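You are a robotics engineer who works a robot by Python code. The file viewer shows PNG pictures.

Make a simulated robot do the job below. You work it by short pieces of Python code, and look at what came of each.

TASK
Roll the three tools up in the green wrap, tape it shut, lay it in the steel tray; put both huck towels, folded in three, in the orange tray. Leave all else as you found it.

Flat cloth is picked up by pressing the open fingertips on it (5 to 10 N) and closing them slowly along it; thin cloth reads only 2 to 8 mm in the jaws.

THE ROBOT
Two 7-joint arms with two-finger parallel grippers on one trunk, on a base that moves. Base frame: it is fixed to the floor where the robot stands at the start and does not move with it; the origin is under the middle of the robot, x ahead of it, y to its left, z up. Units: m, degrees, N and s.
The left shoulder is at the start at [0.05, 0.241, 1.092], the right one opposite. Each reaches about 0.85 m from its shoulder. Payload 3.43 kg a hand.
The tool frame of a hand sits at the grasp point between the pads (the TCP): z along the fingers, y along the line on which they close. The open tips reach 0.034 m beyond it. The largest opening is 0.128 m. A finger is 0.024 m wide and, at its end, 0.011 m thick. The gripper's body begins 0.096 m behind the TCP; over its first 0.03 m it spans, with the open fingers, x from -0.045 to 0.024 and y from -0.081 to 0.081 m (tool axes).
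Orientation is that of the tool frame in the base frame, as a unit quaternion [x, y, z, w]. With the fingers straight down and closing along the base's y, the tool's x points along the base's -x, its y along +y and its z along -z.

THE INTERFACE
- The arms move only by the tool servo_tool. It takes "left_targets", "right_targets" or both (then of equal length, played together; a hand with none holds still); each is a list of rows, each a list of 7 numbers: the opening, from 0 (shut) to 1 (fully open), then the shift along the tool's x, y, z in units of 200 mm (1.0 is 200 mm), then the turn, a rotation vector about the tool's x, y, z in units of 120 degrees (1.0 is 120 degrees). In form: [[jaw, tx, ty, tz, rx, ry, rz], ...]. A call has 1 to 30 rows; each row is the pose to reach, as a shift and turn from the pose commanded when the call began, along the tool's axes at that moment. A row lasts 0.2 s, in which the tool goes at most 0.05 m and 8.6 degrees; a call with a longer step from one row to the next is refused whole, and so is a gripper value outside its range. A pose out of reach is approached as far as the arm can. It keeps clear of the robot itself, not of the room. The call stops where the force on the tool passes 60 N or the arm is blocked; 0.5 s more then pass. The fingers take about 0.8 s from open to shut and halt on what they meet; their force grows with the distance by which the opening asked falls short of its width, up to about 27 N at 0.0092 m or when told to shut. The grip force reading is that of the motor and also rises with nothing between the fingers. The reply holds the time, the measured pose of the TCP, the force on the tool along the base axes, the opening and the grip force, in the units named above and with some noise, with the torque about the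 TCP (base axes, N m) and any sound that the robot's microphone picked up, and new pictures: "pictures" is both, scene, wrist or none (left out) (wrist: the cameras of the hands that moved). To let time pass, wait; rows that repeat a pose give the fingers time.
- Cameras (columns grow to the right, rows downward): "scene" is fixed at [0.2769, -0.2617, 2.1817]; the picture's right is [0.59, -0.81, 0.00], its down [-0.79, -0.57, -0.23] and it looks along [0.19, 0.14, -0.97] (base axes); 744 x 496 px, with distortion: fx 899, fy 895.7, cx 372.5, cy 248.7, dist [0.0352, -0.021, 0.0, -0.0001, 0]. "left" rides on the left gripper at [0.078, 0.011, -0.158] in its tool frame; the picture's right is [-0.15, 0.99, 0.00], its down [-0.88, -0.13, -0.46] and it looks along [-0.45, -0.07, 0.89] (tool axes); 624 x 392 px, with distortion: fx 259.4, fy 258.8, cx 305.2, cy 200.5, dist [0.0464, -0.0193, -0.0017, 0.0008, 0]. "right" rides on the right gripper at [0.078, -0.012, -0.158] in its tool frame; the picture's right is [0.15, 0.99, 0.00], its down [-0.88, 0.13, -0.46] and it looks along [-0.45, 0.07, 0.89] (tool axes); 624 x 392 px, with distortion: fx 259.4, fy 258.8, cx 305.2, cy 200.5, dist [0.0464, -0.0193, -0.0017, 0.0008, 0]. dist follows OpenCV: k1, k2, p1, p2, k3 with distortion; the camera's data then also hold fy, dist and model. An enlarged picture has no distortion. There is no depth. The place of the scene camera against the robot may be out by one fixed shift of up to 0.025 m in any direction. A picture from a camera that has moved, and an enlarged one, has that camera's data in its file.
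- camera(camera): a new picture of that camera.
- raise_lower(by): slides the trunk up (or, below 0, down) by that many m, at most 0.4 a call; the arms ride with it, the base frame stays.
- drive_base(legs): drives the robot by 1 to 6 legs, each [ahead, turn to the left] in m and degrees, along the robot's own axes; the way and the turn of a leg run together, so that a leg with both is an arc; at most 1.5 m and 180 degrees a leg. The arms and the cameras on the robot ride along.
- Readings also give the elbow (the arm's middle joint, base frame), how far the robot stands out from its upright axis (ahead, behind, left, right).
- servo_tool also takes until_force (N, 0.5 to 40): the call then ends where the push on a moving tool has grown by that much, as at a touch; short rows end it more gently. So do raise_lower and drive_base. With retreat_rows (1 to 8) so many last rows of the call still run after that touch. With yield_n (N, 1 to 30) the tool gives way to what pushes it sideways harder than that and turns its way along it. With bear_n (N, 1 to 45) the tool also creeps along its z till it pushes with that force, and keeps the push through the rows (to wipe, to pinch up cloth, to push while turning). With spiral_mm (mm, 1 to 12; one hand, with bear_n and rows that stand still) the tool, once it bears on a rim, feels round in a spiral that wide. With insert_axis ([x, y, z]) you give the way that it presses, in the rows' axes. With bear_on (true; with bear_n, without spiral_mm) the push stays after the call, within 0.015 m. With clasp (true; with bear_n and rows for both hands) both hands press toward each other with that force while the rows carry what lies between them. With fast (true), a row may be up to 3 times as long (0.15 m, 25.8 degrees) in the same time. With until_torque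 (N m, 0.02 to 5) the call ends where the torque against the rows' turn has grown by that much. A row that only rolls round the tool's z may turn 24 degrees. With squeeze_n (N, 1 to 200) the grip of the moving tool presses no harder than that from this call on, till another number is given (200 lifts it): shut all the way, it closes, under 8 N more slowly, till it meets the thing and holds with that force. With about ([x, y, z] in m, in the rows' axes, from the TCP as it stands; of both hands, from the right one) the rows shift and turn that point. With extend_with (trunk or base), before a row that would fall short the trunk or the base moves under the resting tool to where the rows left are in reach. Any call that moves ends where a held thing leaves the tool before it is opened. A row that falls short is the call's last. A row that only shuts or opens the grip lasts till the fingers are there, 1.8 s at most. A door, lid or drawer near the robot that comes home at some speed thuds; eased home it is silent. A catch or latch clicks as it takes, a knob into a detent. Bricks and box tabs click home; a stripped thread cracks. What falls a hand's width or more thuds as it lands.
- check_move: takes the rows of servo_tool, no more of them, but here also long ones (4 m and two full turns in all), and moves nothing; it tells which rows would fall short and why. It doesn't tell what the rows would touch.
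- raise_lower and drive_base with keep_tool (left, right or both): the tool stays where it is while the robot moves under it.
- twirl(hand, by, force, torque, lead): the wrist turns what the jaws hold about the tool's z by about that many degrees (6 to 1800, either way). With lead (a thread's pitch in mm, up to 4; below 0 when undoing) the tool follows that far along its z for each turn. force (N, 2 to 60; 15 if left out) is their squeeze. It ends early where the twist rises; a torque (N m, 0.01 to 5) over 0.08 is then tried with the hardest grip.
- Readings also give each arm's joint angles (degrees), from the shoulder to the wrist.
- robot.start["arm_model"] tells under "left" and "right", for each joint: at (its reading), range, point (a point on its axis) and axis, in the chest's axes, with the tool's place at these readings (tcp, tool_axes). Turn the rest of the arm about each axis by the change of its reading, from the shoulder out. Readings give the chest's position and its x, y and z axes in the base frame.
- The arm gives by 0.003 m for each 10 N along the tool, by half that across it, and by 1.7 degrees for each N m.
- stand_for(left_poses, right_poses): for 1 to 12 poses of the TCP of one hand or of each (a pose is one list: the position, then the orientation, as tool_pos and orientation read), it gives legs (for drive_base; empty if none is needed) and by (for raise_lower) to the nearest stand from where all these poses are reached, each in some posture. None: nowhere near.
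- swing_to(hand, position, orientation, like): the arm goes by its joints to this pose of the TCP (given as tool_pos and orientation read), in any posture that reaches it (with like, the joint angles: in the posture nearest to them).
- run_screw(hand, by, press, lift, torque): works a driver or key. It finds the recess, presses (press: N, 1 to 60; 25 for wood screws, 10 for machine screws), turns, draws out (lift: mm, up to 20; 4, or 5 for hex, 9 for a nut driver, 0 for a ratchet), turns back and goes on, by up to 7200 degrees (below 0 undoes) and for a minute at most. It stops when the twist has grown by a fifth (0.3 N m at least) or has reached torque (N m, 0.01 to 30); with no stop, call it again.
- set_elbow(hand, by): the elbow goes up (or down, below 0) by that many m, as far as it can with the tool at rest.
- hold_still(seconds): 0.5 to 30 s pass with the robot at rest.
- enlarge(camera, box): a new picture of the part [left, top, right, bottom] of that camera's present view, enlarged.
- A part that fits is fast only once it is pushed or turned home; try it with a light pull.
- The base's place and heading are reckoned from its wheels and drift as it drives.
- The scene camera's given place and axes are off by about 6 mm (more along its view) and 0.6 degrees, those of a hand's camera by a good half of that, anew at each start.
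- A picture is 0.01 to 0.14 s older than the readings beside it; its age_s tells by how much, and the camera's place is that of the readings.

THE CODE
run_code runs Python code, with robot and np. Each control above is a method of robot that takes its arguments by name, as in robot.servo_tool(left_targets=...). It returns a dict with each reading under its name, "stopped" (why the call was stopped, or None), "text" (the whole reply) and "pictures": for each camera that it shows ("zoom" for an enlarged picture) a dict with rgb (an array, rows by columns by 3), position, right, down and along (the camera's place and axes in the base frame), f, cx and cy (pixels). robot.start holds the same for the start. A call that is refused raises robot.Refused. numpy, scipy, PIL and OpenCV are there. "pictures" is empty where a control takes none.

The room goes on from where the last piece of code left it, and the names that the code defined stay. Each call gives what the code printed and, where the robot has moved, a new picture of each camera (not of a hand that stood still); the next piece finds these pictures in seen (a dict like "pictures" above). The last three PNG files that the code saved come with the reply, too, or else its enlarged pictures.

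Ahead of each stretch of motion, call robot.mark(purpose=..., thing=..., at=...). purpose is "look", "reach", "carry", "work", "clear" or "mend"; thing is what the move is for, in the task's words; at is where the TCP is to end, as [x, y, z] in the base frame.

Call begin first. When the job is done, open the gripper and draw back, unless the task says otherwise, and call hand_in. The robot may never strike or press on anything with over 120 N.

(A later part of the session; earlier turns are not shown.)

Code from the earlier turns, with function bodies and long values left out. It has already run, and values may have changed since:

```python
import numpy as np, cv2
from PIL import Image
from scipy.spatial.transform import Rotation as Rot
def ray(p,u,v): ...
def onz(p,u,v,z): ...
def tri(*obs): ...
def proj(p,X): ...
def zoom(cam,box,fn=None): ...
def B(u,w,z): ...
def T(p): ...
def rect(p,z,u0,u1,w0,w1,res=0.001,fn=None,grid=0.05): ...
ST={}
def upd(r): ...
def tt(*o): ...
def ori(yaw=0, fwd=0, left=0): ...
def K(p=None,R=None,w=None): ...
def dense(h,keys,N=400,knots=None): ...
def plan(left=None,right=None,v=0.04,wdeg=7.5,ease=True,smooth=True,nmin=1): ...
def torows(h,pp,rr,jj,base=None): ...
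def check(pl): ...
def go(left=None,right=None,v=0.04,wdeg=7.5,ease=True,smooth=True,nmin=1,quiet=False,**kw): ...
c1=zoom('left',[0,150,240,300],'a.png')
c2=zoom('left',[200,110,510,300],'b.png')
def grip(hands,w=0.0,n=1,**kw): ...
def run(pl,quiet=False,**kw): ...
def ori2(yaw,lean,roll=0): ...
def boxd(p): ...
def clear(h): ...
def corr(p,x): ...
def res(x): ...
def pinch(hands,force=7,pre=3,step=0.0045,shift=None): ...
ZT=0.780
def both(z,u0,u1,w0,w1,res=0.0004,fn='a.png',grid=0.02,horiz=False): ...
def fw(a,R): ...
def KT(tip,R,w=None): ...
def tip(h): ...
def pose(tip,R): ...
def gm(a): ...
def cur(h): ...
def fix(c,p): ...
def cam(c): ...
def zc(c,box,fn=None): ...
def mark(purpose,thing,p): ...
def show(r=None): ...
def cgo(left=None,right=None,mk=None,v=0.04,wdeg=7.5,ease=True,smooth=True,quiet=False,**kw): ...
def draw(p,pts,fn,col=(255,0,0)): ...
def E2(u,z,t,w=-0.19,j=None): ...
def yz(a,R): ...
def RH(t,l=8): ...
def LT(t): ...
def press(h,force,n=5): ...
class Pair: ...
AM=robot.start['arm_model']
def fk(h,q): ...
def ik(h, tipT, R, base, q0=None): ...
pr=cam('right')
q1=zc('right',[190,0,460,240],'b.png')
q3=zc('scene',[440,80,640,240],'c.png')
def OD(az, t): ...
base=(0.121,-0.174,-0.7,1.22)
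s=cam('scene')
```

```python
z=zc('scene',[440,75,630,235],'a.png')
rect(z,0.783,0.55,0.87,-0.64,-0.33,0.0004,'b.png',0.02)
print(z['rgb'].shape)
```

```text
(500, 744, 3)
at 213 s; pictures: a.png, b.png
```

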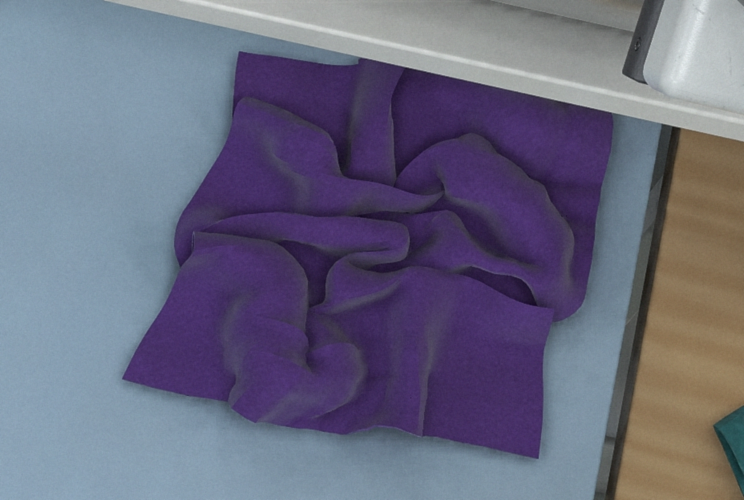

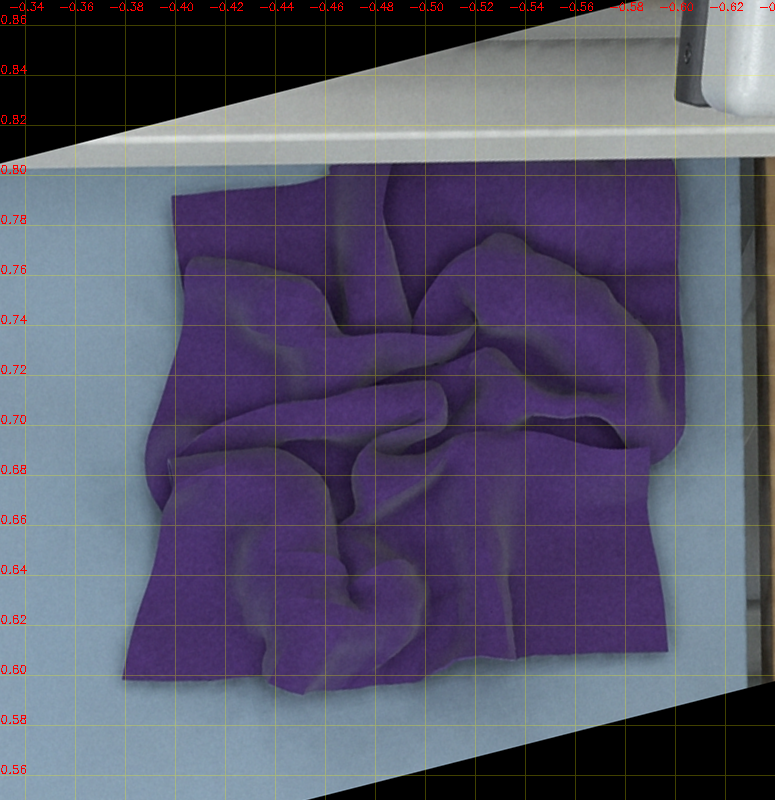

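```python
for h in ('left','right'): print(h,AM[h]['range'])
base=(0.121,-0.174,-0.7,1.222)
for az,t in [(-45,20),(-60,20),(-60,30),(-70,25)]:
    print('L',az,t,ik('left',(0.616,-0.400,0.782),OD(az,t),base))
for az,t in [(45,20),(60,20),(45,30)]:
    print('R',az,t,ik('right',(0.627,-0.579,0.782),OD(az,t),base))
for hd in (-0.7,15,25):
  base=(0.121,-0.174,hd,1.222)
  for z,u,t,a in [(1.52,0.55,80,45),(1.50,0.79,85,30),(1.50,0.79,85,45),(1.37,0.68,65,45),(1.27,0.80,50,45),(1.16,0.69,30,45)]:
    print(hd,z,u,t,a,'L',ik('left',(u,0.13,z),OD(-a,t),base)[:2],'R',ik('right',(u,-0.12,z),OD(a,t),base)[:2])
Image.fromarray(np.vstack([cam('left')['rgb'],cam('right')['rgb']])).save('a.png')
```

```text
left [[-66.0, 170.0], [-23.0, 147.0], [-147.0, 147.0], [2.0, 144.0], [-164.0, 164.0], [-115.0, 115.0], [-172.0, 172.0]]
right [[-66.0, 170.0], [-23.0, 147.0], [-147.0, 147.0], [2.0, 144.0], [-164.0, 164.0], [-115.0, 115.0], [-172.0, 172.0]]
L -45 20 (array([  64.,  -19.,  -90.,   48., -124.,   61.,   28.]), 0.0042, array([ 0.43, -0.06,  1.09]))
L -60 20 (array([  65.,  -19.,  -90.,   44., -115.,   59.,    7.]), 0.0019, array([ 0.43, -0.06,  1.1 ]))
L -60 30 (array([  65.,  -10.,  -96.,   58., -119.,   47.,   17.]), 0.0, array([ 0.45, -0.01,  1.09]))
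L -70 25 (array([  68.,  -15.,  -97.,   48., -104.,   50.,   -4.]), 0.0, array([ 0.44, -0.04,  1.11]))
R 45 20 (array([  88.,   63., -124.,   80.,  -68.,   39.,  -42.]), 0.0, array([ 0.32, -0.69,  1.21]))
R 60 20 (array([  84.,   61., -118.,   73.,  -61.,   46.,  -64.]), 0.0, array([ 0.33, -0.68,  1.2 ]))
R 45 30 (array([  83.,   69., -120.,   80.,  -54.,   32.,  -59.]), 0.0, array([ 0.29, -0.7 ,  1.2 ]))
-0.7 1.52 0.55 80 45 L (array([125.,  74., -56.,  88., -57.,  77.,  -6.]), 0.0) R (array([149.,  35., -87., 103., -84.,  46.,  49.]), 0.0)
-0.7 1.5 0.79 85 30 L (array([109.,  53., -56.,  69., -82.,  56., -11.]), 0.0) R (array([ 122.,   16.,  -80.,   72., -116.,   45.,   45.]), 0.0)
-0.7 1.5 0.79 85 45 L (array([109.,  44., -48.,  44., -68.,  71., -36.]), 0.0) R (array([ 131.,   19., -101.,   65.,  -59.,   24.,    3.]), 0.0)
-0.7 1.37 0.68 65 45 L (array([110.,  69., -65.,  82., -61.,  74., -20.]), 0.0) R (array([134.,  29., -98.,  94., -79.,  41.,  31.]), 0.0)
-0.7 1.27 0.8 50 45 L (array([104.,  46., -66.,  51., -74.,  82., -34.]), 0.0) R (array([ 120.,   11., -101.,   57.,  -62.,   52.,    0.]), 0.0)
-0.7 1.16 0.69 30 45 L (array([106.,  61., -80.,  84., -75.,  85., -18.]), 0.0) R (array([ 124.,   12., -108.,   77.,  -64.,   60.,   16.]), 0.0)
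15 1.52 0.55 80 45 L (array([109.,  52., -44.,  80., -60.,  74., -12.]), 0.0) R (array([154.,  47., -86., 111., -88.,  61.,  54.]), 0.0)
15 1.5 0.79 85 30 L (array([108.,  26., -52.,  47., -78.,  54., -24.]), 0.0) R (array([ 124.,   37.,  -80.,   88., -122.,   57.,   50.]), 0.0)
15 1.5 0.79 85 45 L (array([116.,  13., -46.,   8., -64.,  72., -55.]), 0.0077) R (array([131.,  42., -93.,  83., -91.,  36.,  26.]), 0.0)
15 1.37 0.68 65 45 L (array([101.,  41., -54.,  67., -67.,  76., -26.]), 0.0) R (array([136.,  49., -95., 107., -90.,  54.,  41.]), 0.0)
15 1.27 0.8 50 45 L (array([109.,   9., -67.,   8., -71.,  83., -55.]), 0.0055) R (array([ 127.,   36., -107.,   80.,  -73.,   52.,   15.]), 0.0)
15 1.16 0.69 30 45 L (array([101.,  33., -75.,  64., -77.,  86., -26.]), 0.0) R (array([ 129.,   34., -112.,   96.,  -72.,   63.,   29.]), 0.0)
25 1.52 0.55 80 45 L (array([107.,  37., -41.,  71., -62.,  75., -17.]), 0.0) R (array([159.,  53., -87., 115., -88.,  71.,  56.]), 0.0)
25 1.5 0.79 85 30 L (array([116.,   2., -51.,  12., -66.,  58., -46.]), 0.0) R (array([ 129.,   49.,  -83.,   97., -121.,   63.,   51.]), 0.0)
25 1.5 0.79 85 45 L (array([115.,   3., -61.,   8., -44.,  64., -57.]), 0.0244) R (array([134.,  56., -91.,  92., -97.,  44.,  30.]), 0.0)
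25 1.37 0.68 65 45 L (array([103.,  24., -53.,  52., -68.,  77., -34.]), 0.0) R (array([141.,  61., -96., 115., -91.,  63.,  43.]), 0.0)
25 1.27 0.8 50 45 L (array([108.,  -2., -75.,   8., -60.,  75., -55.]), 0.0225) R (array([ 131.,   52., -107.,   91.,  -81.,   58.,   21.]), 0.0)
25 1.16 0.69 30 45 L (array([101.,  13., -73.,  44., -79.,  87., -35.]), 0.0) R (array([ 133.,   49., -112.,  106.,  -78.,   69.,   35.]), 0.0)
at 213 s; pictures: a.png
```

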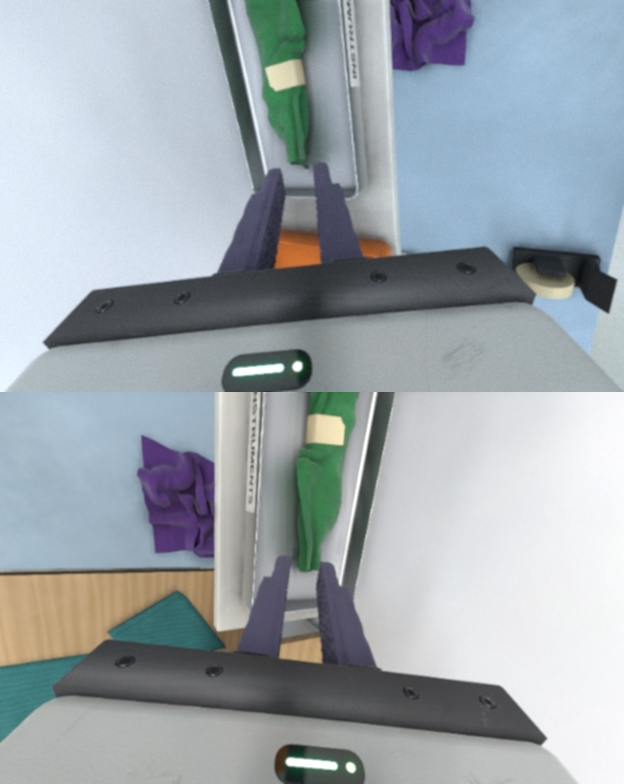

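```python
def dv(az): return np.array([np.cos(np.radians(az)),np.sin(np.radians(az)),0])
cL=np.array([0.598,-0.379,0.783]);cR=np.array([0.610,-0.597,0.783])
RL=OD(-54,22);RR=OD(48,20)
pL=cL+0.035*dv(-51);pR=cR+0.032*dv(45)
print(pL,pR)
L=[KT((0.56,-0.32,1.235),OD(-78,28),0.026),KT((0.535,-0.36,1.06),OD(-62,26),0.026),KT((0.565,-0.385,0.90),OD(-56,24),0.026),KT(pL+[-0.004,0.004,0.04],RL,0.026)]
R=[KT((0.56,-0.53,1.235),OD(76,28),0.026),KT((0.535,-0.56,1.06),OD(58,25),0.026),KT((0.57,-0.575,0.90),OD(50,22),0.026),KT(pR+[-0.004,-0.004,0.04],RR,0.026)]
L[0]=KT((0.56,-0.32,1.235),fw(22,OD(-85,14)),0.026);R[0]=KT((0.56,-0.53,1.235),fw(22,OD(85,14)),0.026)
pl=plan(L+[KT(pL,RL,0.026)],R+[KT(pR,RR,0.026)]);check(pl)
# clearance of hand bodies to the shelf along the way
def body(p,R_):
    pts=[[x,y,z] for x in(-0.045,0.024) for y in(-0.081,0.081) for z in(-0.096,-0.126)]+[[0.10,y,-0.158] for y in(-0.035,0.035)]+[[0,0,0.034],[0,0,-0.236]]
    return p+R_.apply(pts)
for h in pl:
    print(h,np.round([min(boxd(q) for q in body(p,R_)) for p,R_ in zip(pl[h][0],pl[h][1])],3))
```

```text
[ 0.62   -0.4062  0.783 ] [ 0.6326 -0.5744  0.783 ]
rows 18 check: left hand would fall short: row 17, 18 (row 17: the arm would meet the robot's body; short by 0.028 m and 0.0 degrees; the last pose is in reach with the trunk moved by -0.1 m; with extend_with the robot looks for a place from which the rows are in reach)
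left [0.055 0.056 0.073 0.084 0.083 0.085 0.087 0.057 0.04  0.039 0.036 0.039
 0.033 0.03  0.051 0.081 0.102 0.113]
right [0.055 0.056 0.073 0.084 0.083 0.085 0.09  0.059 0.049 0.05  0.049 0.038
 0.025 0.025 0.052 0.082 0.099 0.109]
at 213 s; pictures: scene
```

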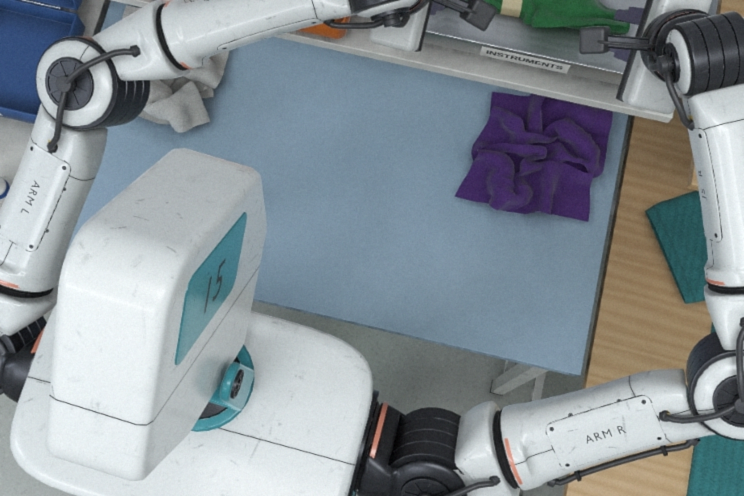

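```python
L1=[KT((0.58,-0.315,1.24),fw(22,OD(-85,14)),0.026),KT((0.535,-0.345,1.19),OD(-64,26),0.026)]
R1=[KT((0.58,-0.525,1.24),fw(22,OD(85,14)),0.026),KT((0.535,-0.55,1.19),OD(60,25),0.026)]
cgo(L1,R1,mk=('reach','purple huck towel'),quiet=True)
mark('reach','purple huck towel',pR+[0,0,0.03])
r=upd(robot.raise_lower(by=-0.13));print(r['stopped']);show()
L2=[KT((0.555,-0.38,0.90),OD(-56,24),0.026),KT(pL+[-0.006,0.004,0.035],RL,0.026)]
R2=[KT((0.555,-0.572,0.90),OD(50,22),0.026),KT(pR+[-0.006,-0.004,0.035],RR,0.026)]
pl=plan(L2+[KT(pL,RL,0.026)],R2+[KT(pR,RR,0.026)]);c=check(pl)
for h in pl:
    print(h,np.round([min(boxd(q) for q in body(p,R_)) for p,R_ in zip(pl[h][0],pl[h][1])],3))
if 'every row' in c['text']:
    cgo(L2,R2,mk=('reach','purple huck towel'))
    clear('left');clear('right')
    both(0.783,0.57,0.72,-0.63,-0.35,0.0003,'a.png',0.02)
```

```text
None
left tip=[ 0.5344 -0.3463  1.0612] x=[ 0.4  -0.81  0.43] z=[ 0.19 -0.39 -0.9 ] w=0.0245 ff=0.2 F=[-0.9  1.8 -0.1] J=[110.6, -0.5, -73.8, 81.3, -81.4, 84.5, 23.4] elbow=[0.46 0.04 1.21]
right tip=[ 0.5349 -0.5503  1.0618] x=[0.45 0.79 0.42] z=[ 0.2   0.37 -0.91] w=0.0256 ff=0.1 F=[-3.3  2.1 -0.8] J=[140.5, 76.0, -109.9, 93.3, -59.0, 99.2, -36.7] elbow=[ 0.23 -0.71  1.16]
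t=217.5 stopped=None chest=[ 0.1211 -0.174   1.0916]
rows 9 check: every row is in reach
left [0.038 0.037 0.041 0.044 0.038 0.049 0.078 0.102 0.113]
right [0.043 0.045 0.048 0.04  0.034 0.049 0.079 0.099 0.109]
left tip=[ 0.6133 -0.4024  0.8169] x=[ 0.55 -0.75  0.38] z=[ 0.22 -0.31 -0.93] w=0.0245 ff=0.1 F=[-0.8  1.1  0.4] J=[89.2, -14.5, -93.9, 60.8, -97.4, 65.9, 24.2] elbow=[ 0.47 -0.03  1.09]
right tip=[ 0.6275 -0.5797  0.8172] x=[0.63 0.7  0.34] z=[ 0.23  0.25 -0.94] w=0.0256 ff=0.1 F=[-1.5  0.9 -1.9] J=[111.9, 70.5, -122.1, 88.7, -70.3, 62.4, -37.3] elbow=[ 0.28 -0.7   1.13]
t=219.6 stopped=None chest=[ 0.1211 -0.1741  1.0914]
left wrist [ 0.5551 -0.3193  1.0671] forearm axis to shelf 0.093 camera to shelf 0.099
right wrist [ 0.5652 -0.648   1.0708] forearm axis to shelf 0.091 camera to shelf 0.098
at 220 s; pictures: scene, right, left, a.png
```

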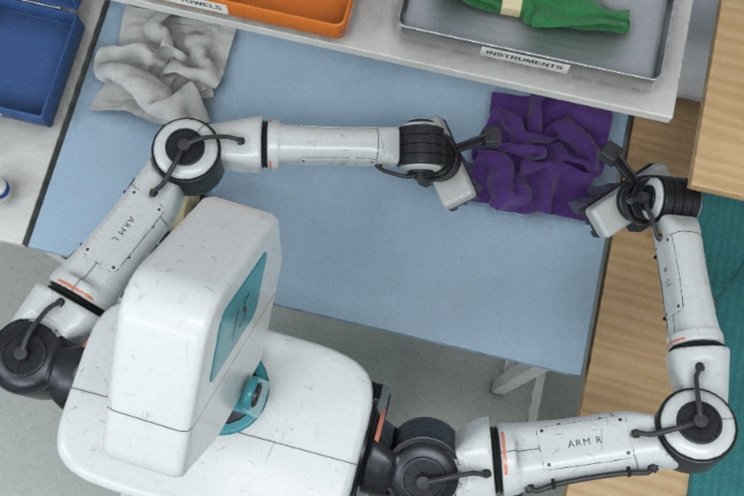

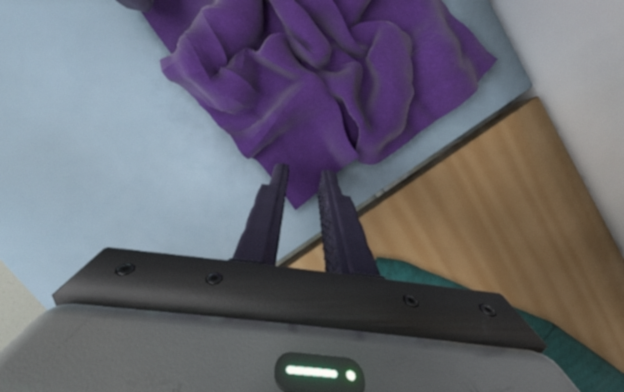

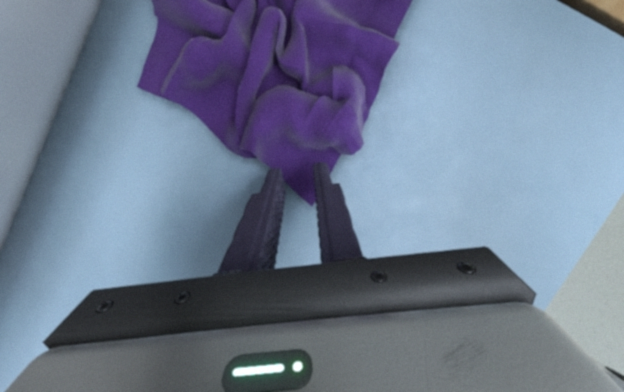

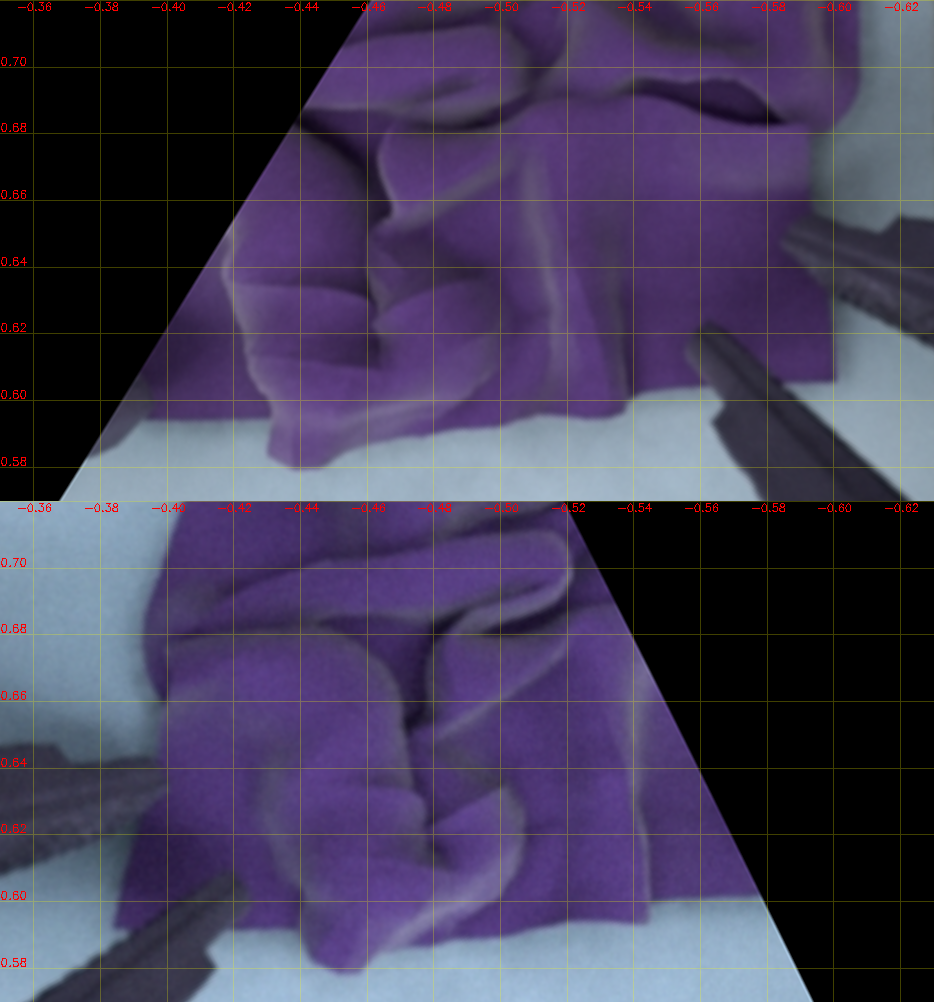

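```python
s=cam('scene')
for z in (1.1,1.2,1.3,1.4,1.5,1.6): print(z,T(onz(s,688,188,z)),T(onz(s,708,40,z)),T(onz(s,743,197,z)))
zc('scene',[560,20,744,260],'a.png')
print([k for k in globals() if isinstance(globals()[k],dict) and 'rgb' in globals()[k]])
```

```text
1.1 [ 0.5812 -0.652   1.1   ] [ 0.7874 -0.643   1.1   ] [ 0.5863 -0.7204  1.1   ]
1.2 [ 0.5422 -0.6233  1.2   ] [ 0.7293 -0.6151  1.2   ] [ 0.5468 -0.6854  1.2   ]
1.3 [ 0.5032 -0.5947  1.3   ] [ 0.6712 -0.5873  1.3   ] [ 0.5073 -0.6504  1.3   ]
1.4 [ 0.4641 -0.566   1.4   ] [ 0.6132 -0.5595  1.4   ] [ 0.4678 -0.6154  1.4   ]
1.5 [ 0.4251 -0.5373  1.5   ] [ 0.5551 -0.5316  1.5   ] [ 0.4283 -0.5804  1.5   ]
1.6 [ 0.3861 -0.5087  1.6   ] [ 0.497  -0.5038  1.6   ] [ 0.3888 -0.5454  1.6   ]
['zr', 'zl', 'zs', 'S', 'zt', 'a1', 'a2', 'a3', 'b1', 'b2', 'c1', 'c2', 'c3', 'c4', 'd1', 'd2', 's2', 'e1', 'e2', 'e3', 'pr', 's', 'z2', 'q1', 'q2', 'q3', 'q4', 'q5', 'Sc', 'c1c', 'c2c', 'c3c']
at 220 s; pictures: a.png
```

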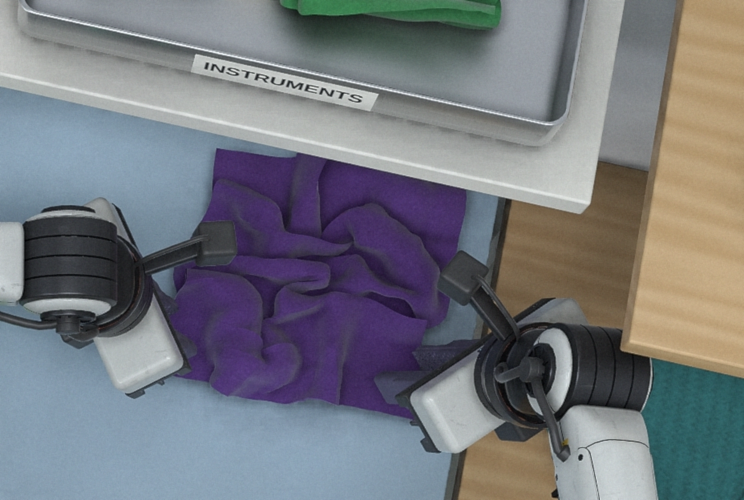

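```python
names=[k for k in globals() if isinstance(globals()[k],dict) and 'rgb' in globals()[k] and 'position' in globals()[k]]
pics={k:globals()[k] for k in names}
for c,p in robot.start['pictures'].items(): pics['start_'+c]=p
ims=[]
for k,p in pics.items():
    pos=T(p['position'])
    if pos[2]>2: continue
    q=proj(p,[B(0.57,-0.64,1.14),B(0.8,-0.64,1.14)])
    print(k,pos,np.round(T(p['along']),2),np.round(q).tolist(),p['rgb'].shape)
Image.fromarray(np.vstack([pics['start_left']['rgb'],pics['start_right']['rgb']])).save('a.png')
Image.fromarray(pics['start_scene']['rgb']).save('b.png')
zc('scene',[660,150,744,215],'c.png')
```

```text
zr [ 0.4658 -0.1353  0.978 ] [ 0.04 -0.41 -0.91] [[627.0, 7937.0], [3421.0, 7484.0]] (388, 624, 3)
zl [ 0.2073 -0.0573  1.0756] [ 0.54  0.45 -0.71] [[2477.0, 3106.0], [-43976.0, -40958.0]] (388, 624, 3)
a1 [ 0.3589 -0.3389  1.2741] [ 0.45  0.06 -0.89] [[-1062.0, 1001.0], [-579.0, 1531.0]] (388, 624, 3)
a2 [ 0.3589 -0.3389  1.2741] [ 0.45  0.06 -0.89] [[-1606.0, 527.0], [-1073.0, 1110.0]] (388, 624, 3)
a3 [ 0.3589 -0.3389  1.2741] [ 0.45  0.06 -0.89] [[-2156.0, 862.0], [-1694.0, 1368.0]] (388, 624, 3)
b1 [ 0.3044 -0.05    1.2635] [ 0.45 -0.07 -0.89] [[-1740.0, 1317.0], [-1134.0, 1569.0]] (388, 624, 3)
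b2 [ 0.3044 -0.05    1.2635] [ 0.45 -0.07 -0.89] [[-486.0, 694.0], [-147.0, 835.0]] (388, 624, 3)
c1 [0.3182 0.0127 1.3123] [ 0.92 -0.07 -0.39] [[-451.0, 179.0], [50.0, 267.0]] (388, 624, 3)
c2 [0.3182 0.0127 1.3123] [ 0.92 -0.07 -0.39] [[-759.0, 223.0], [-364.0, 292.0]] (388, 624, 3)
d1 [ 0.4597 -0.4268  1.0295] [-0.04 -0.45 -0.89] [[-11339.0, -20296.0], [-13161.0, -7613.0]] (388, 624, 3)
d2 [ 0.4589 -0.4319  0.9734] [-0.05 -0.46 -0.89] [[-749.0, -1511.0], [-2010.0, -1110.0]] (388, 624, 3)
e1 [ 0.434  -0.0963  0.9979] [ 0.07 -0.45 -0.89] [[88.0, 3052.0], [1143.0, 2856.0]] (388, 624, 3)
e2 [ 0.6073 -0.2612  1.0216] [ 0.07  0.05 -1.  ] [[338.0, -1392.0], [-730.0, -1673.0]] (388, 624, 3)
e3 [ 0.6073 -0.2612  1.0216] [ 0.07  0.05 -1.  ] [[638.0, -746.0], [-71.0, -932.0]] (388, 624, 3)
pr [ 0.5778 -0.4548  1.4032] [ 0.56 -0.32 -0.77] [[126.0, 288.0], [316.0, 247.0]] (392, 624, 3)
z2 [ 0.268  -0.0608  1.1091] [ 0.47  0.45 -0.75] [[2266.0, 3209.0], [13400.0, 13196.0]] (388, 624, 3)
q1 [ 0.5755 -0.4603  1.4165] [ 0.53 -0.31 -0.79] [[11.0, 443.0], [306.0, 392.0]] (388, 624, 3)
q2 [ 0.5695 -0.3491  1.413 ] [ 0.53  0.32 -0.78] [[683.0, -985.0], [170.0, -345.0]] (388, 624, 3)
q5 [ 0.3444 -0.1804  1.0081] [ 0.57 -0.07 -0.82] [[7976.0, -3064.0], [2351.0, -1627.0]] (388, 624, 3)
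c1c [0.3176 0.0171 1.3129] [ 0.92 -0.07 -0.39] [[-469.0, 173.0], [40.0, 263.0]] (388, 624, 3)
c2c [0.3176 0.0171 1.3129] [ 0.92 -0.07 -0.39] [[-773.0, 218.0], [-372.0, 289.0]] (388, 624, 3)
start_right [ 0.1809 -0.2504  1.274 ] [ 0.44 -0.11 -0.89] [[79.0, 480.0], [165.0, 534.0]] (392, 624, 3)
start_left [0.2361 0.0387 1.2636] [ 0.39 -0.23 -0.89] [[40.0, 523.0], [147.0, 561.0]] (392, 624, 3)
at 220 s; pictures: a.png, b.png, c.png
```

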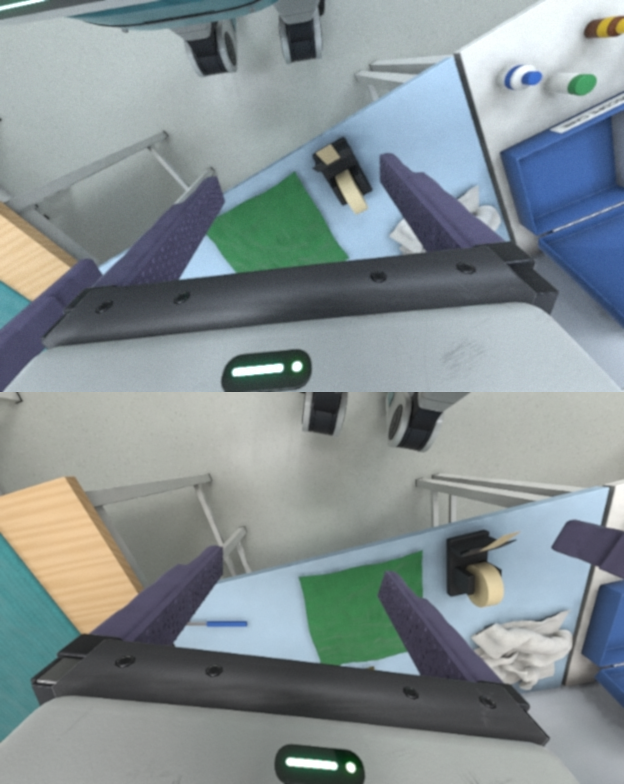

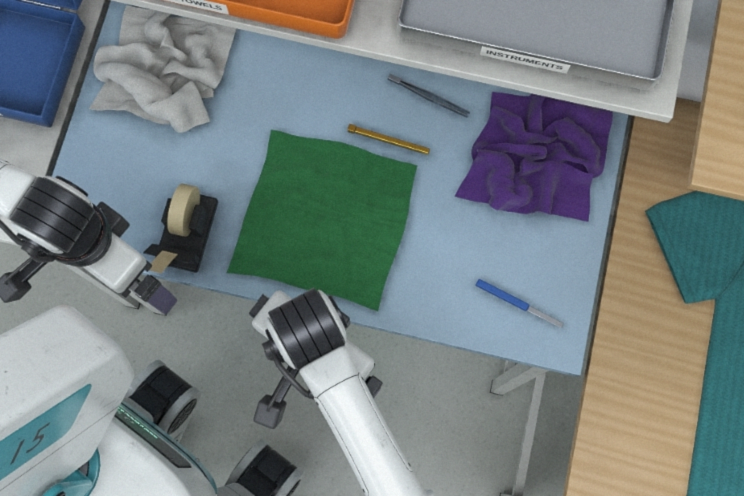

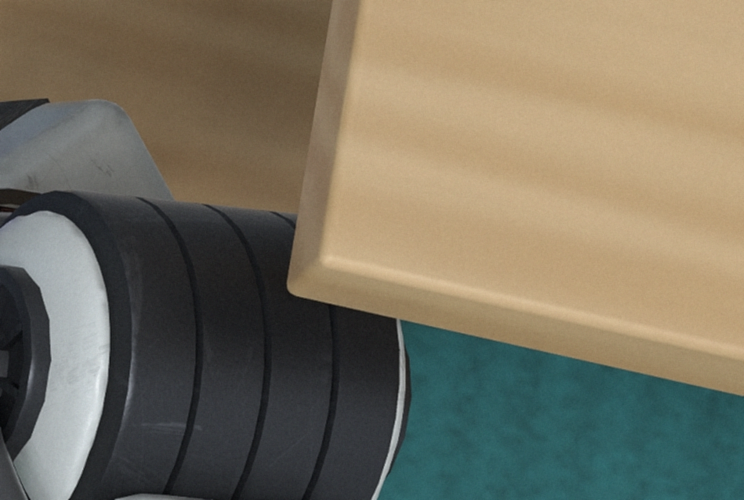

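```python
Image.fromarray(pr['rgb']).resize((1248,784),Image.LANCZOS).save('a.png')
Image.fromarray(np.vstack([c1['rgb'],c2['rgb'],q1['rgb']])).save('b.png')
z=zc('scene',[660,150,744,215])
for zz in (1.11,1.12,1.13,1.14,1.16,1.18,1.2): 
    a=onz(z,289,291,zz);print(zz,T(a),T(onz(z,323,264,zz+0.018)),proj(pr,[a]))
```

```text
1.11 [ 0.5773 -0.6481  1.11  ] [ 0.576  -0.6475  1.128 ] [[133.9234 276.3537]]
1.12 [ 0.5734 -0.6453  1.12  ] [ 0.5721 -0.6446  1.138 ] [[129.6072 280.2907]]
1.13 [ 0.5695 -0.6424  1.13  ] [ 0.5681 -0.6417  1.148 ] [[124.9361 284.5523]]
1.14 [ 0.5656 -0.6396  1.14  ] [ 0.5642 -0.6388  1.158 ] [[119.8653 289.1797]]
1.16 [ 0.5578 -0.6338  1.16  ] [ 0.5563 -0.633   1.178 ] [[108.3081 299.7341]]
1.18 [ 0.55   -0.6281  1.18  ] [ 0.5483 -0.6272  1.198 ] [[ 94.4019 312.4539]]
1.2 [ 0.5422 -0.6224  1.2   ] [ 0.5404 -0.6214  1.218 ] [[ 77.4077 328.0428]]
at 220 s; pictures: a.png, b.png
```

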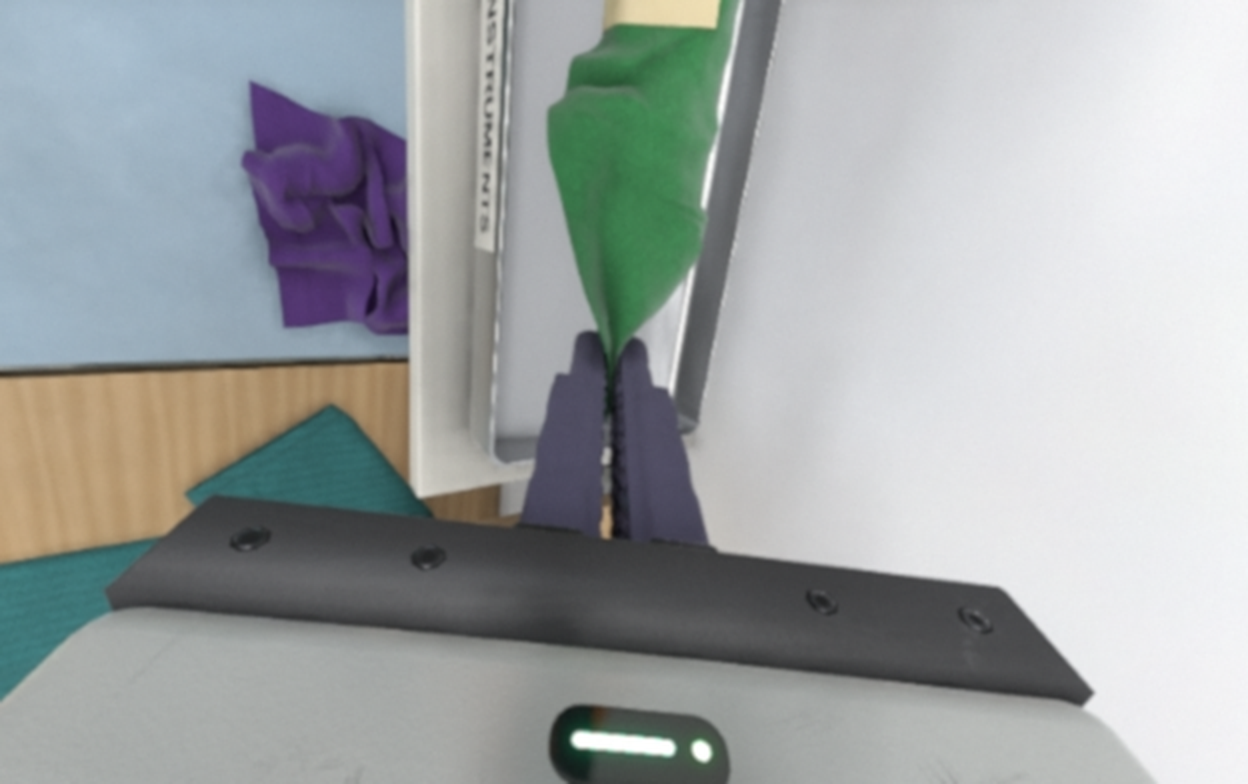

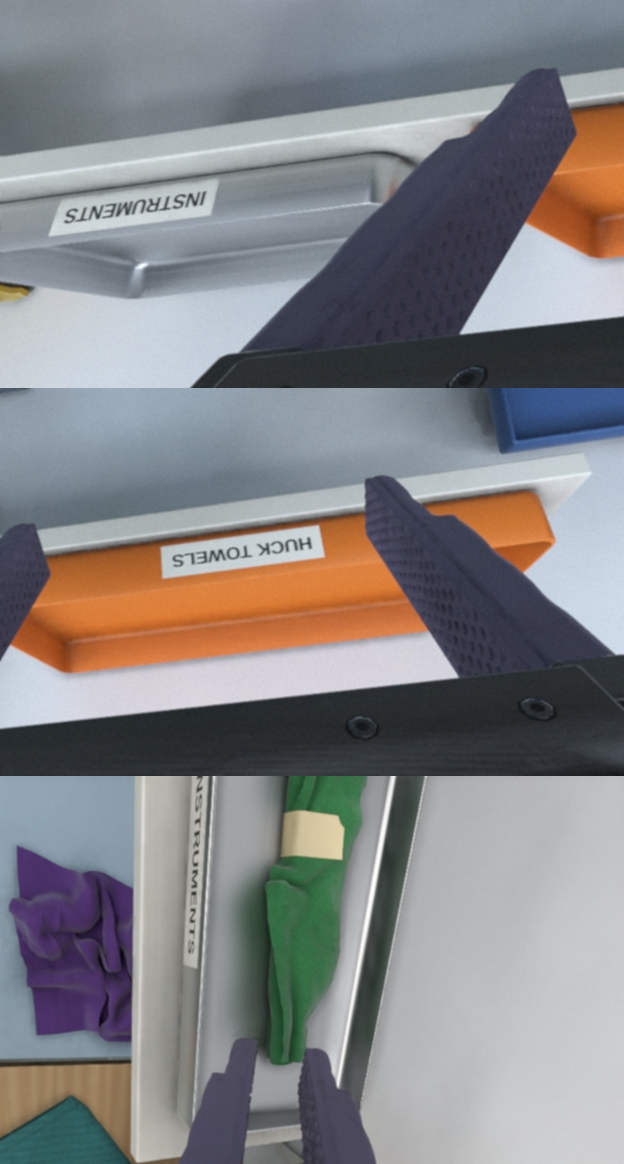

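```python
cL=np.array([0.592,-0.3845,0.787]);cR=np.array([0.6055,-0.6005,0.787])
pL=cL+0.037*dv(-51);pR=cR+0.034*dv(49)
RL=OD(-52,20);RR=OD(49,18)
cgo([KT(pL+[-0.002,0.002,0.012],RL,0.026),KT(pL,RL,0.026)],[KT(pR+[-0.002,-0.002,0.012],RR,0.026),KT(pR,RR,0.026)],mk=('reach','purple huck towel'),v=0.02)
zc('left',[220,110,400,230],'a.png');zc('right',[220,110,400,230],'b.png')
```

```text
NOT RUN 2 left hand would fall short: row 2 (row 2: the arm would meet the robot's body; short by 0.017 m and 1.0 degrees; no clear posture reaches the last pose from here; it does with the base 0.1 m ahead and 0.0 to the left; it does with the tool turned by [3.0, -14.0, 4.0] degrees about the base axes; with extend_with the robot looks for a place from which the rows are in reach)
Traceback (most recent call last):
  File "code107", line 4, in <module>
    cgo([KT(pL+[-0.002,0.002,0.012],RL,0.026),KT(pL,RL,0.026)],[KT(pR+[-0.002,-0.002,0.012],RR,0.026),KT(pR,RR,0.026)],mk=('reach','purple huck towel'),v=0.02)
    ~~~^^^^^^^^^^^^^^^^^^^^^^^^^^^^^^^^^^^^^^^^^^^^^^^^^^^^^^^^^^^^^^^^^^^^^^^^^^^^^^^^^^^^^^^^^^^^^^^^^^^^^^^^^^^^^^^^^^^^^^^^^^^^^^^^^^^^^^^^^^^^^^^^^^^^^^^^
  File "code52", line 22, in cgo
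    print('NOT RUN',N,c['text']);raise RuntimeError('reach')
                                 ^^^^^^^^^^^^^^^^^^^^^^^^^^^
RuntimeError: reach
at 220 s; pictures: scene
```

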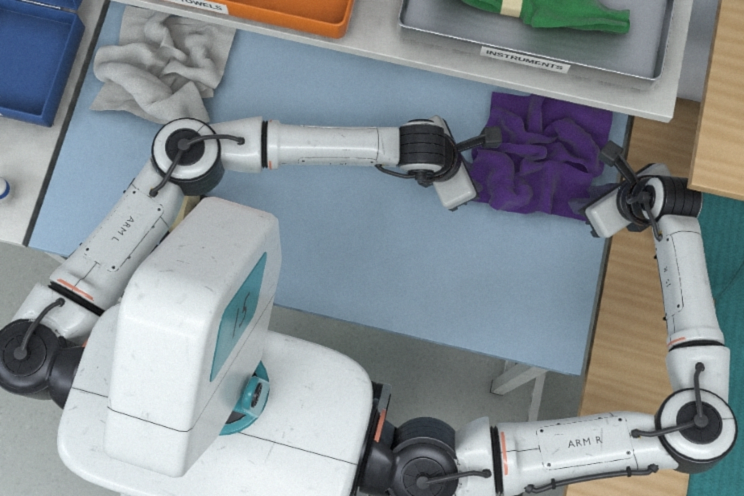

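```python
for az,t in [(-54,22),(-56,24),(-58,26),(-60,28)]:
    RL=OD(az,t);print(az,t,end=' ')
    check(plan([KT(pL+[-0.002,0.002,0.012],RL,0.026),KT(pL,RL,0.026),KT(pL+RL.apply([0,0,0.008]),RL,0.026)],None,v=0.008))
for ex in (4,8):
    RL=Rot.from_euler('x',-ex,degrees=True)*OD(-52,20);print(ex,RL.apply([0,1,0]),end=' ')
    check(plan([KT(pL+[-0.002,0.002,0.012],RL,0.026),KT(pL,RL,0.026),KT(pL+RL.apply([0,0,0.008]),RL,0.026)],None,v=0.008))
```

```text
-54 22 rows 6 check: left hand would fall short: row 6 (row 6: the arm would meet the robot's body; short by 0.003 m and 0.0 degrees; the last pose is in reach with the trunk moved by -0.05 m; with extend_with the robot looks for a place from which the rows are in reach)
-56 24 rows 6 check: every row is in reach
-58 26 rows 6 check: every row is in reach
-60 28 rows 6 check: every row is in reach
4 [-0.788  -0.6142  0.0429] rows 6 check: every row is in reach
8 [-0.788  -0.6097  0.0857] rows 6 check: every row is in reach
at 220 s; pictures: scene
```

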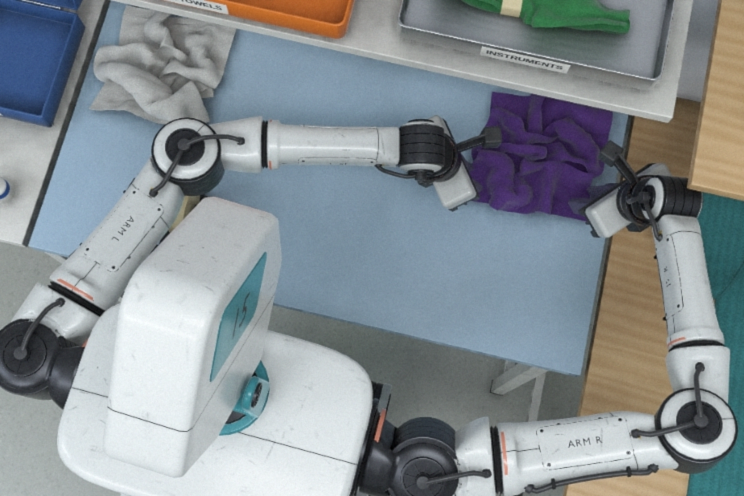

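```python
RL=OD(-56,24);RR=OD(49,19)
pL[2]=0.788;pR[2]=0.787
cgo([KT(pL+[-0.002,0.002,0.012],RL,0.026),KT(pL,RL,0.026)],[KT(pR+[-0.002,-0.002,0.012],RR,0.026),KT(pR,RR,0.026)],mk=('reach','purple huck towel'),v=0.012)
zc('left',[220,110,400,230],'a.png');zc('right',[220,110,400,230],'b.png')
```

```text
left tip=[ 0.6156 -0.4129  0.7881] x=[ 0.51 -0.76  0.4 ] z=[ 0.23 -0.33 -0.91] w=0.0245 ff=0.1 F=[0.4 1.1 1.1] J=[85.9, -15.5, -96.1, 59.2, -100.0, 61.4, 22.6] elbow=[ 0.47 -0.04  1.07]
right tip=[ 0.628  -0.5744  0.7865] x=[0.62 0.71 0.33] z=[ 0.21  0.25 -0.95] w=0.0256 ff=0.0 F=[-2.6  2.1  1.7] J=[107.7, 68.7, -122.6, 87.8, -70.7, 58.9, -38.1] elbow=[ 0.29 -0.7   1.12]
t=220.7 stopped=None chest=[ 0.1212 -0.174   1.0914]
at 221 s; pictures: scene, right, left, a.png, b.png
```

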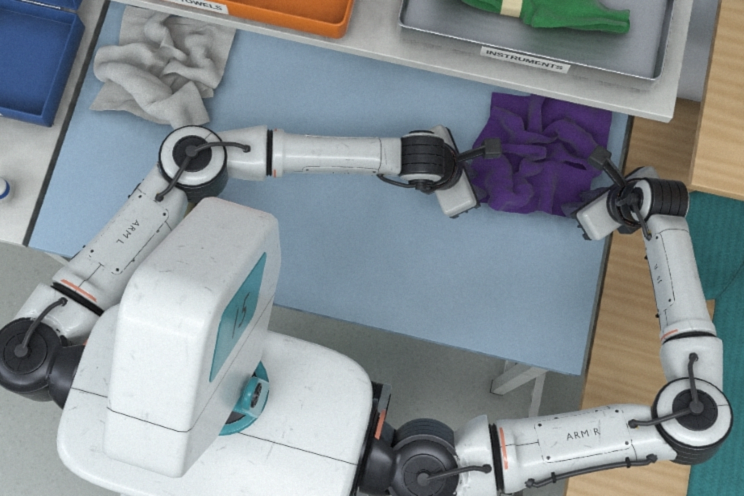

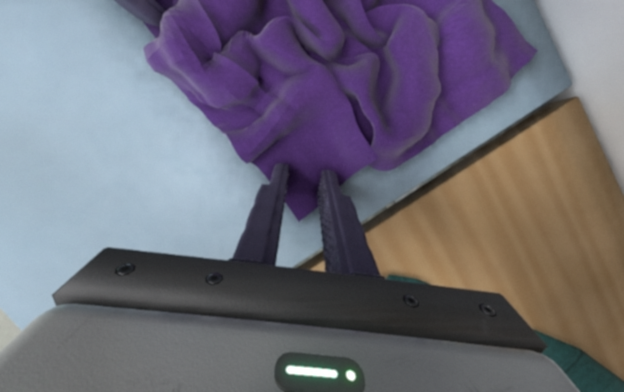

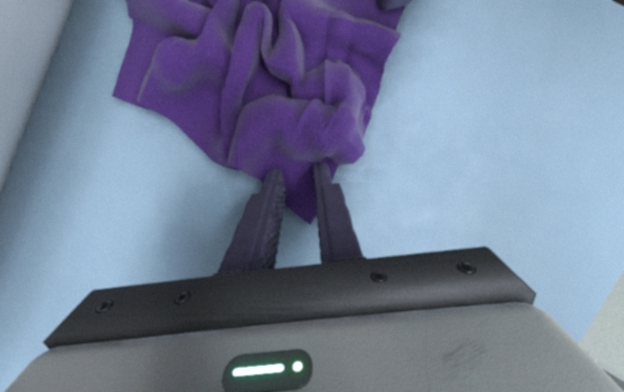

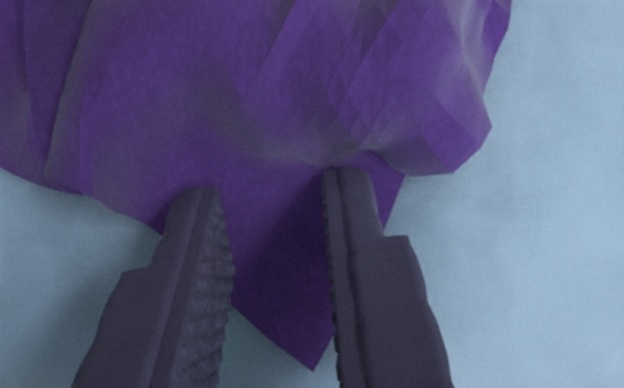

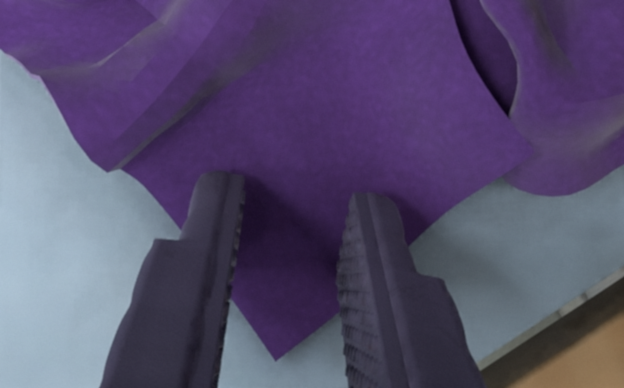

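```python
mark('work','purple huck towel',cur('right')[0])
pinch(['left','right'],force=7,pre=3,step=0.005)
zc('left',[220,110,400,230],'a.png');zc('right',[220,110,400,230],'b.png')
```

```text
left tip=[ 0.6175 -0.4156  0.7865] x=[ 0.51 -0.75  0.41] z=[ 0.23 -0.34 -0.91] w=0.0022 ff=26.6 F=[-0.5  0.3  7.1] J=[85.5, -16.1, -96.1, 58.0, -100.1, 60.9, 22.1] elbow=[ 0.46 -0.04  1.07]
right tip=[ 0.6296 -0.5727  0.7856] x=[0.61 0.72 0.33] z=[ 0.22  0.24 -0.94] w=0.0000 ff=21.3 F=[-1.4  1.2  7.9] J=[107.2, 68.6, -122.3, 88.1, -71.4, 58.1, -37.9] elbow=[ 0.29 -0.7   1.12]
t=228.9 stopped=None chest=[ 0.1203 -0.1735  1.0914]
at 229 s; pictures: scene, right, left, a.png, b.png
```

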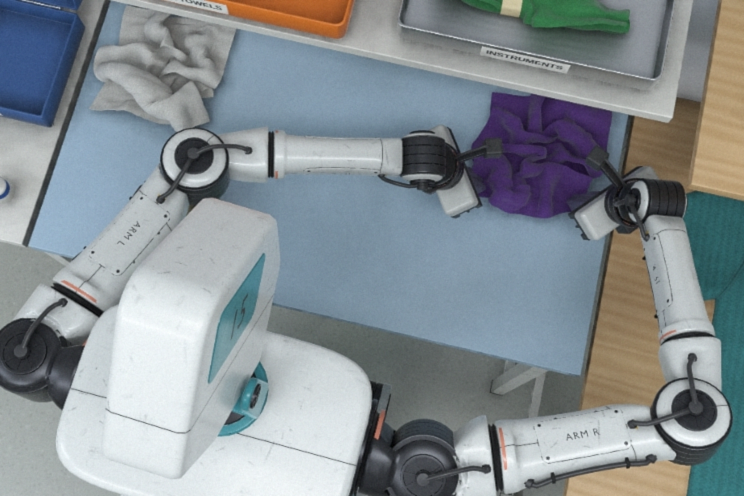

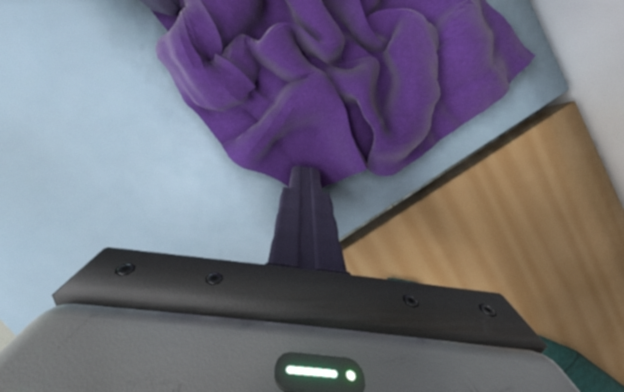

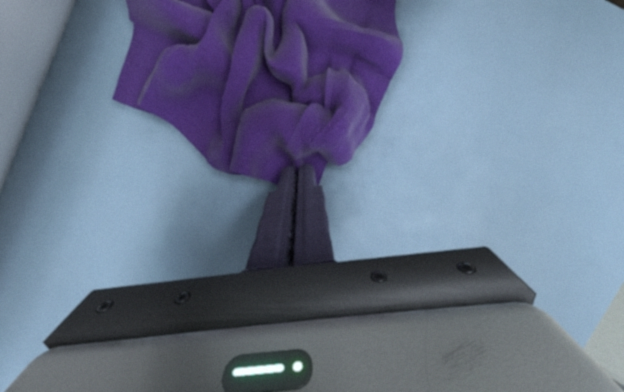

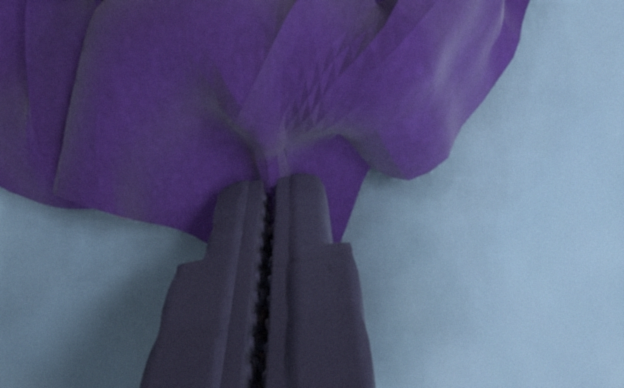

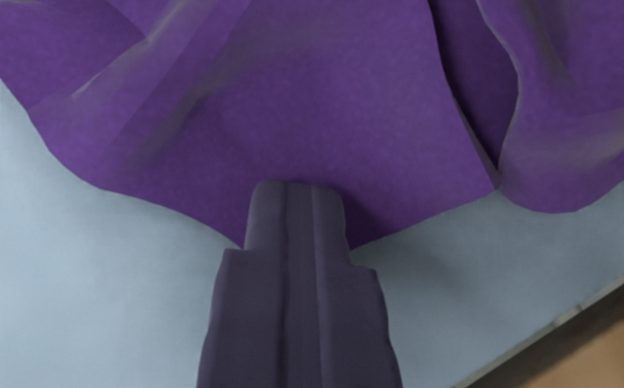

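```python
pl_=cam('left');print(proj(pl_,[B(*tip('right'))]));s=cam('scene');q=proj(s,[B(*tip('right'))])[0];print(q)
zc('scene',[q[0]-45,q[1]-30,q[0]+45,q[1]+30],'a.png')
zc('left',[340,0,460,75],'b.png')
zc('right',[255,140,355,205],'c.png')
print({k:ST[k] for k in ST if 'right' in k})
```

```text
[[378.7444 -19.5217]]
[576.082  206.0067]
{'right_tool_pos': [0.7988, -0.3038, 0.8177], 'right_orientation': [0.801, 0.575, 0.139, -0.092], 'right_force': [-1.7, 0.6, 7.9], 'right_torque': [-0.17, -0.27, 0.04], 'right_gripper_width': 0.0, 'right_finger_force': 21.3, 'right_joint angles': [107.2, 68.6, -122.3, 88.1, -71.4, 58.1, -37.9], 'right_elbow': [0.532, -0.539, 1.119], "right joints allow a turn about the tool's z of": [210.0, -130.0], 'right_mean force': [-2.89, 0.87, 6.75], 'stopped in row 4 (right hand)': 'the held thing left the tool; the commanded pose is now the measured one'}
at 229 s; pictures: a.png, b.png, c.png
```

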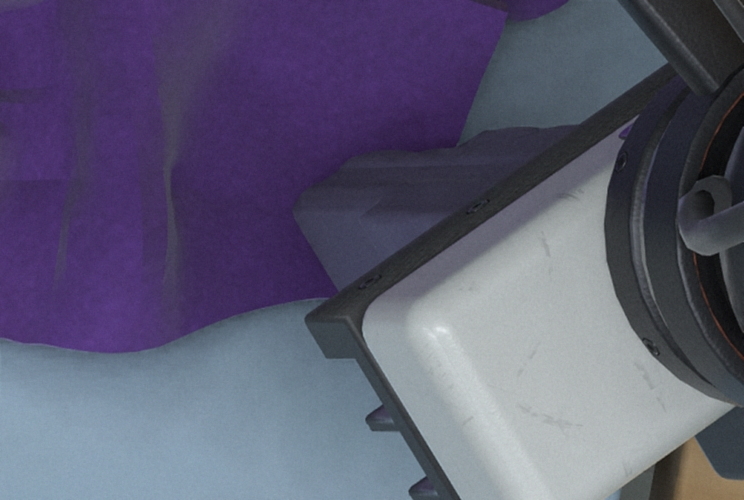

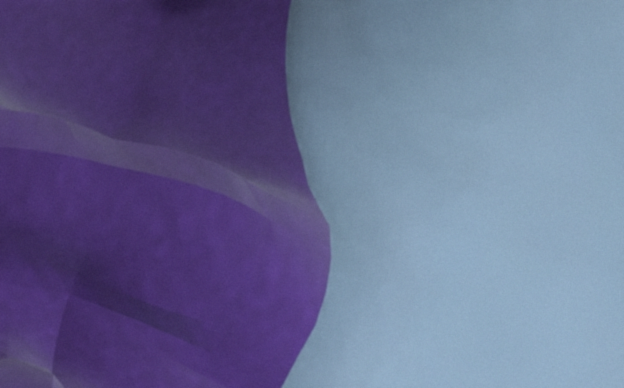

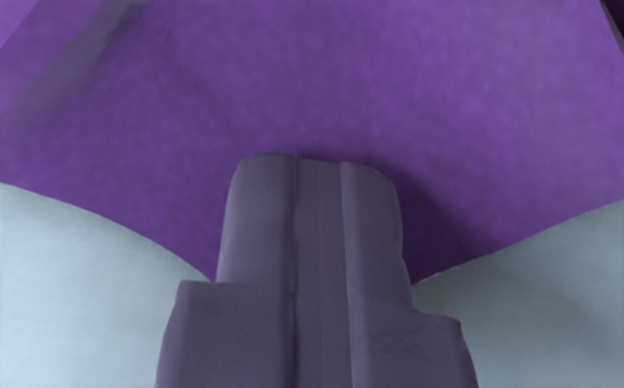

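```python
tl,tr=tip('left'),tip('right')
cgo([KT(tl+[-0.012,0.012,0.03],RL,0)],[KT(tr+[-0.012,0.0,0.03],RR,0)],mk=('carry','purple huck towel'),v=0.015)
zc('left',[220,110,400,230],'a.png');zc('right',[220,110,400,230],'b.png')
```

```text
left tip=[ 0.6053 -0.4027  0.8125] x=[ 0.51 -0.76  0.4 ] z=[ 0.23 -0.33 -0.91] w=0.0022 ff=27.2 F=[0.2 1.5 1.3] J=[88.8, -12.5, -94.8, 65.7, -99.5, 63.7, 25.5] elbow=[ 0.47 -0.02  1.08]
right tip=[ 0.6176 -0.573   0.8115] x=[0.63 0.71 0.32] z=[ 0.21  0.24 -0.95] w=0.0000 ff=20.6 F=[-1.3  1.7 -0.6] J=[110.8, 71.0, -120.9, 90.8, -72.2, 63.5, -35.5] elbow=[ 0.28 -0.7   1.12]
t=229.9 stopped=None chest=[ 0.1212 -0.1741  1.0913]
at 230 s; pictures: scene, right, left, a.png, b.png
```

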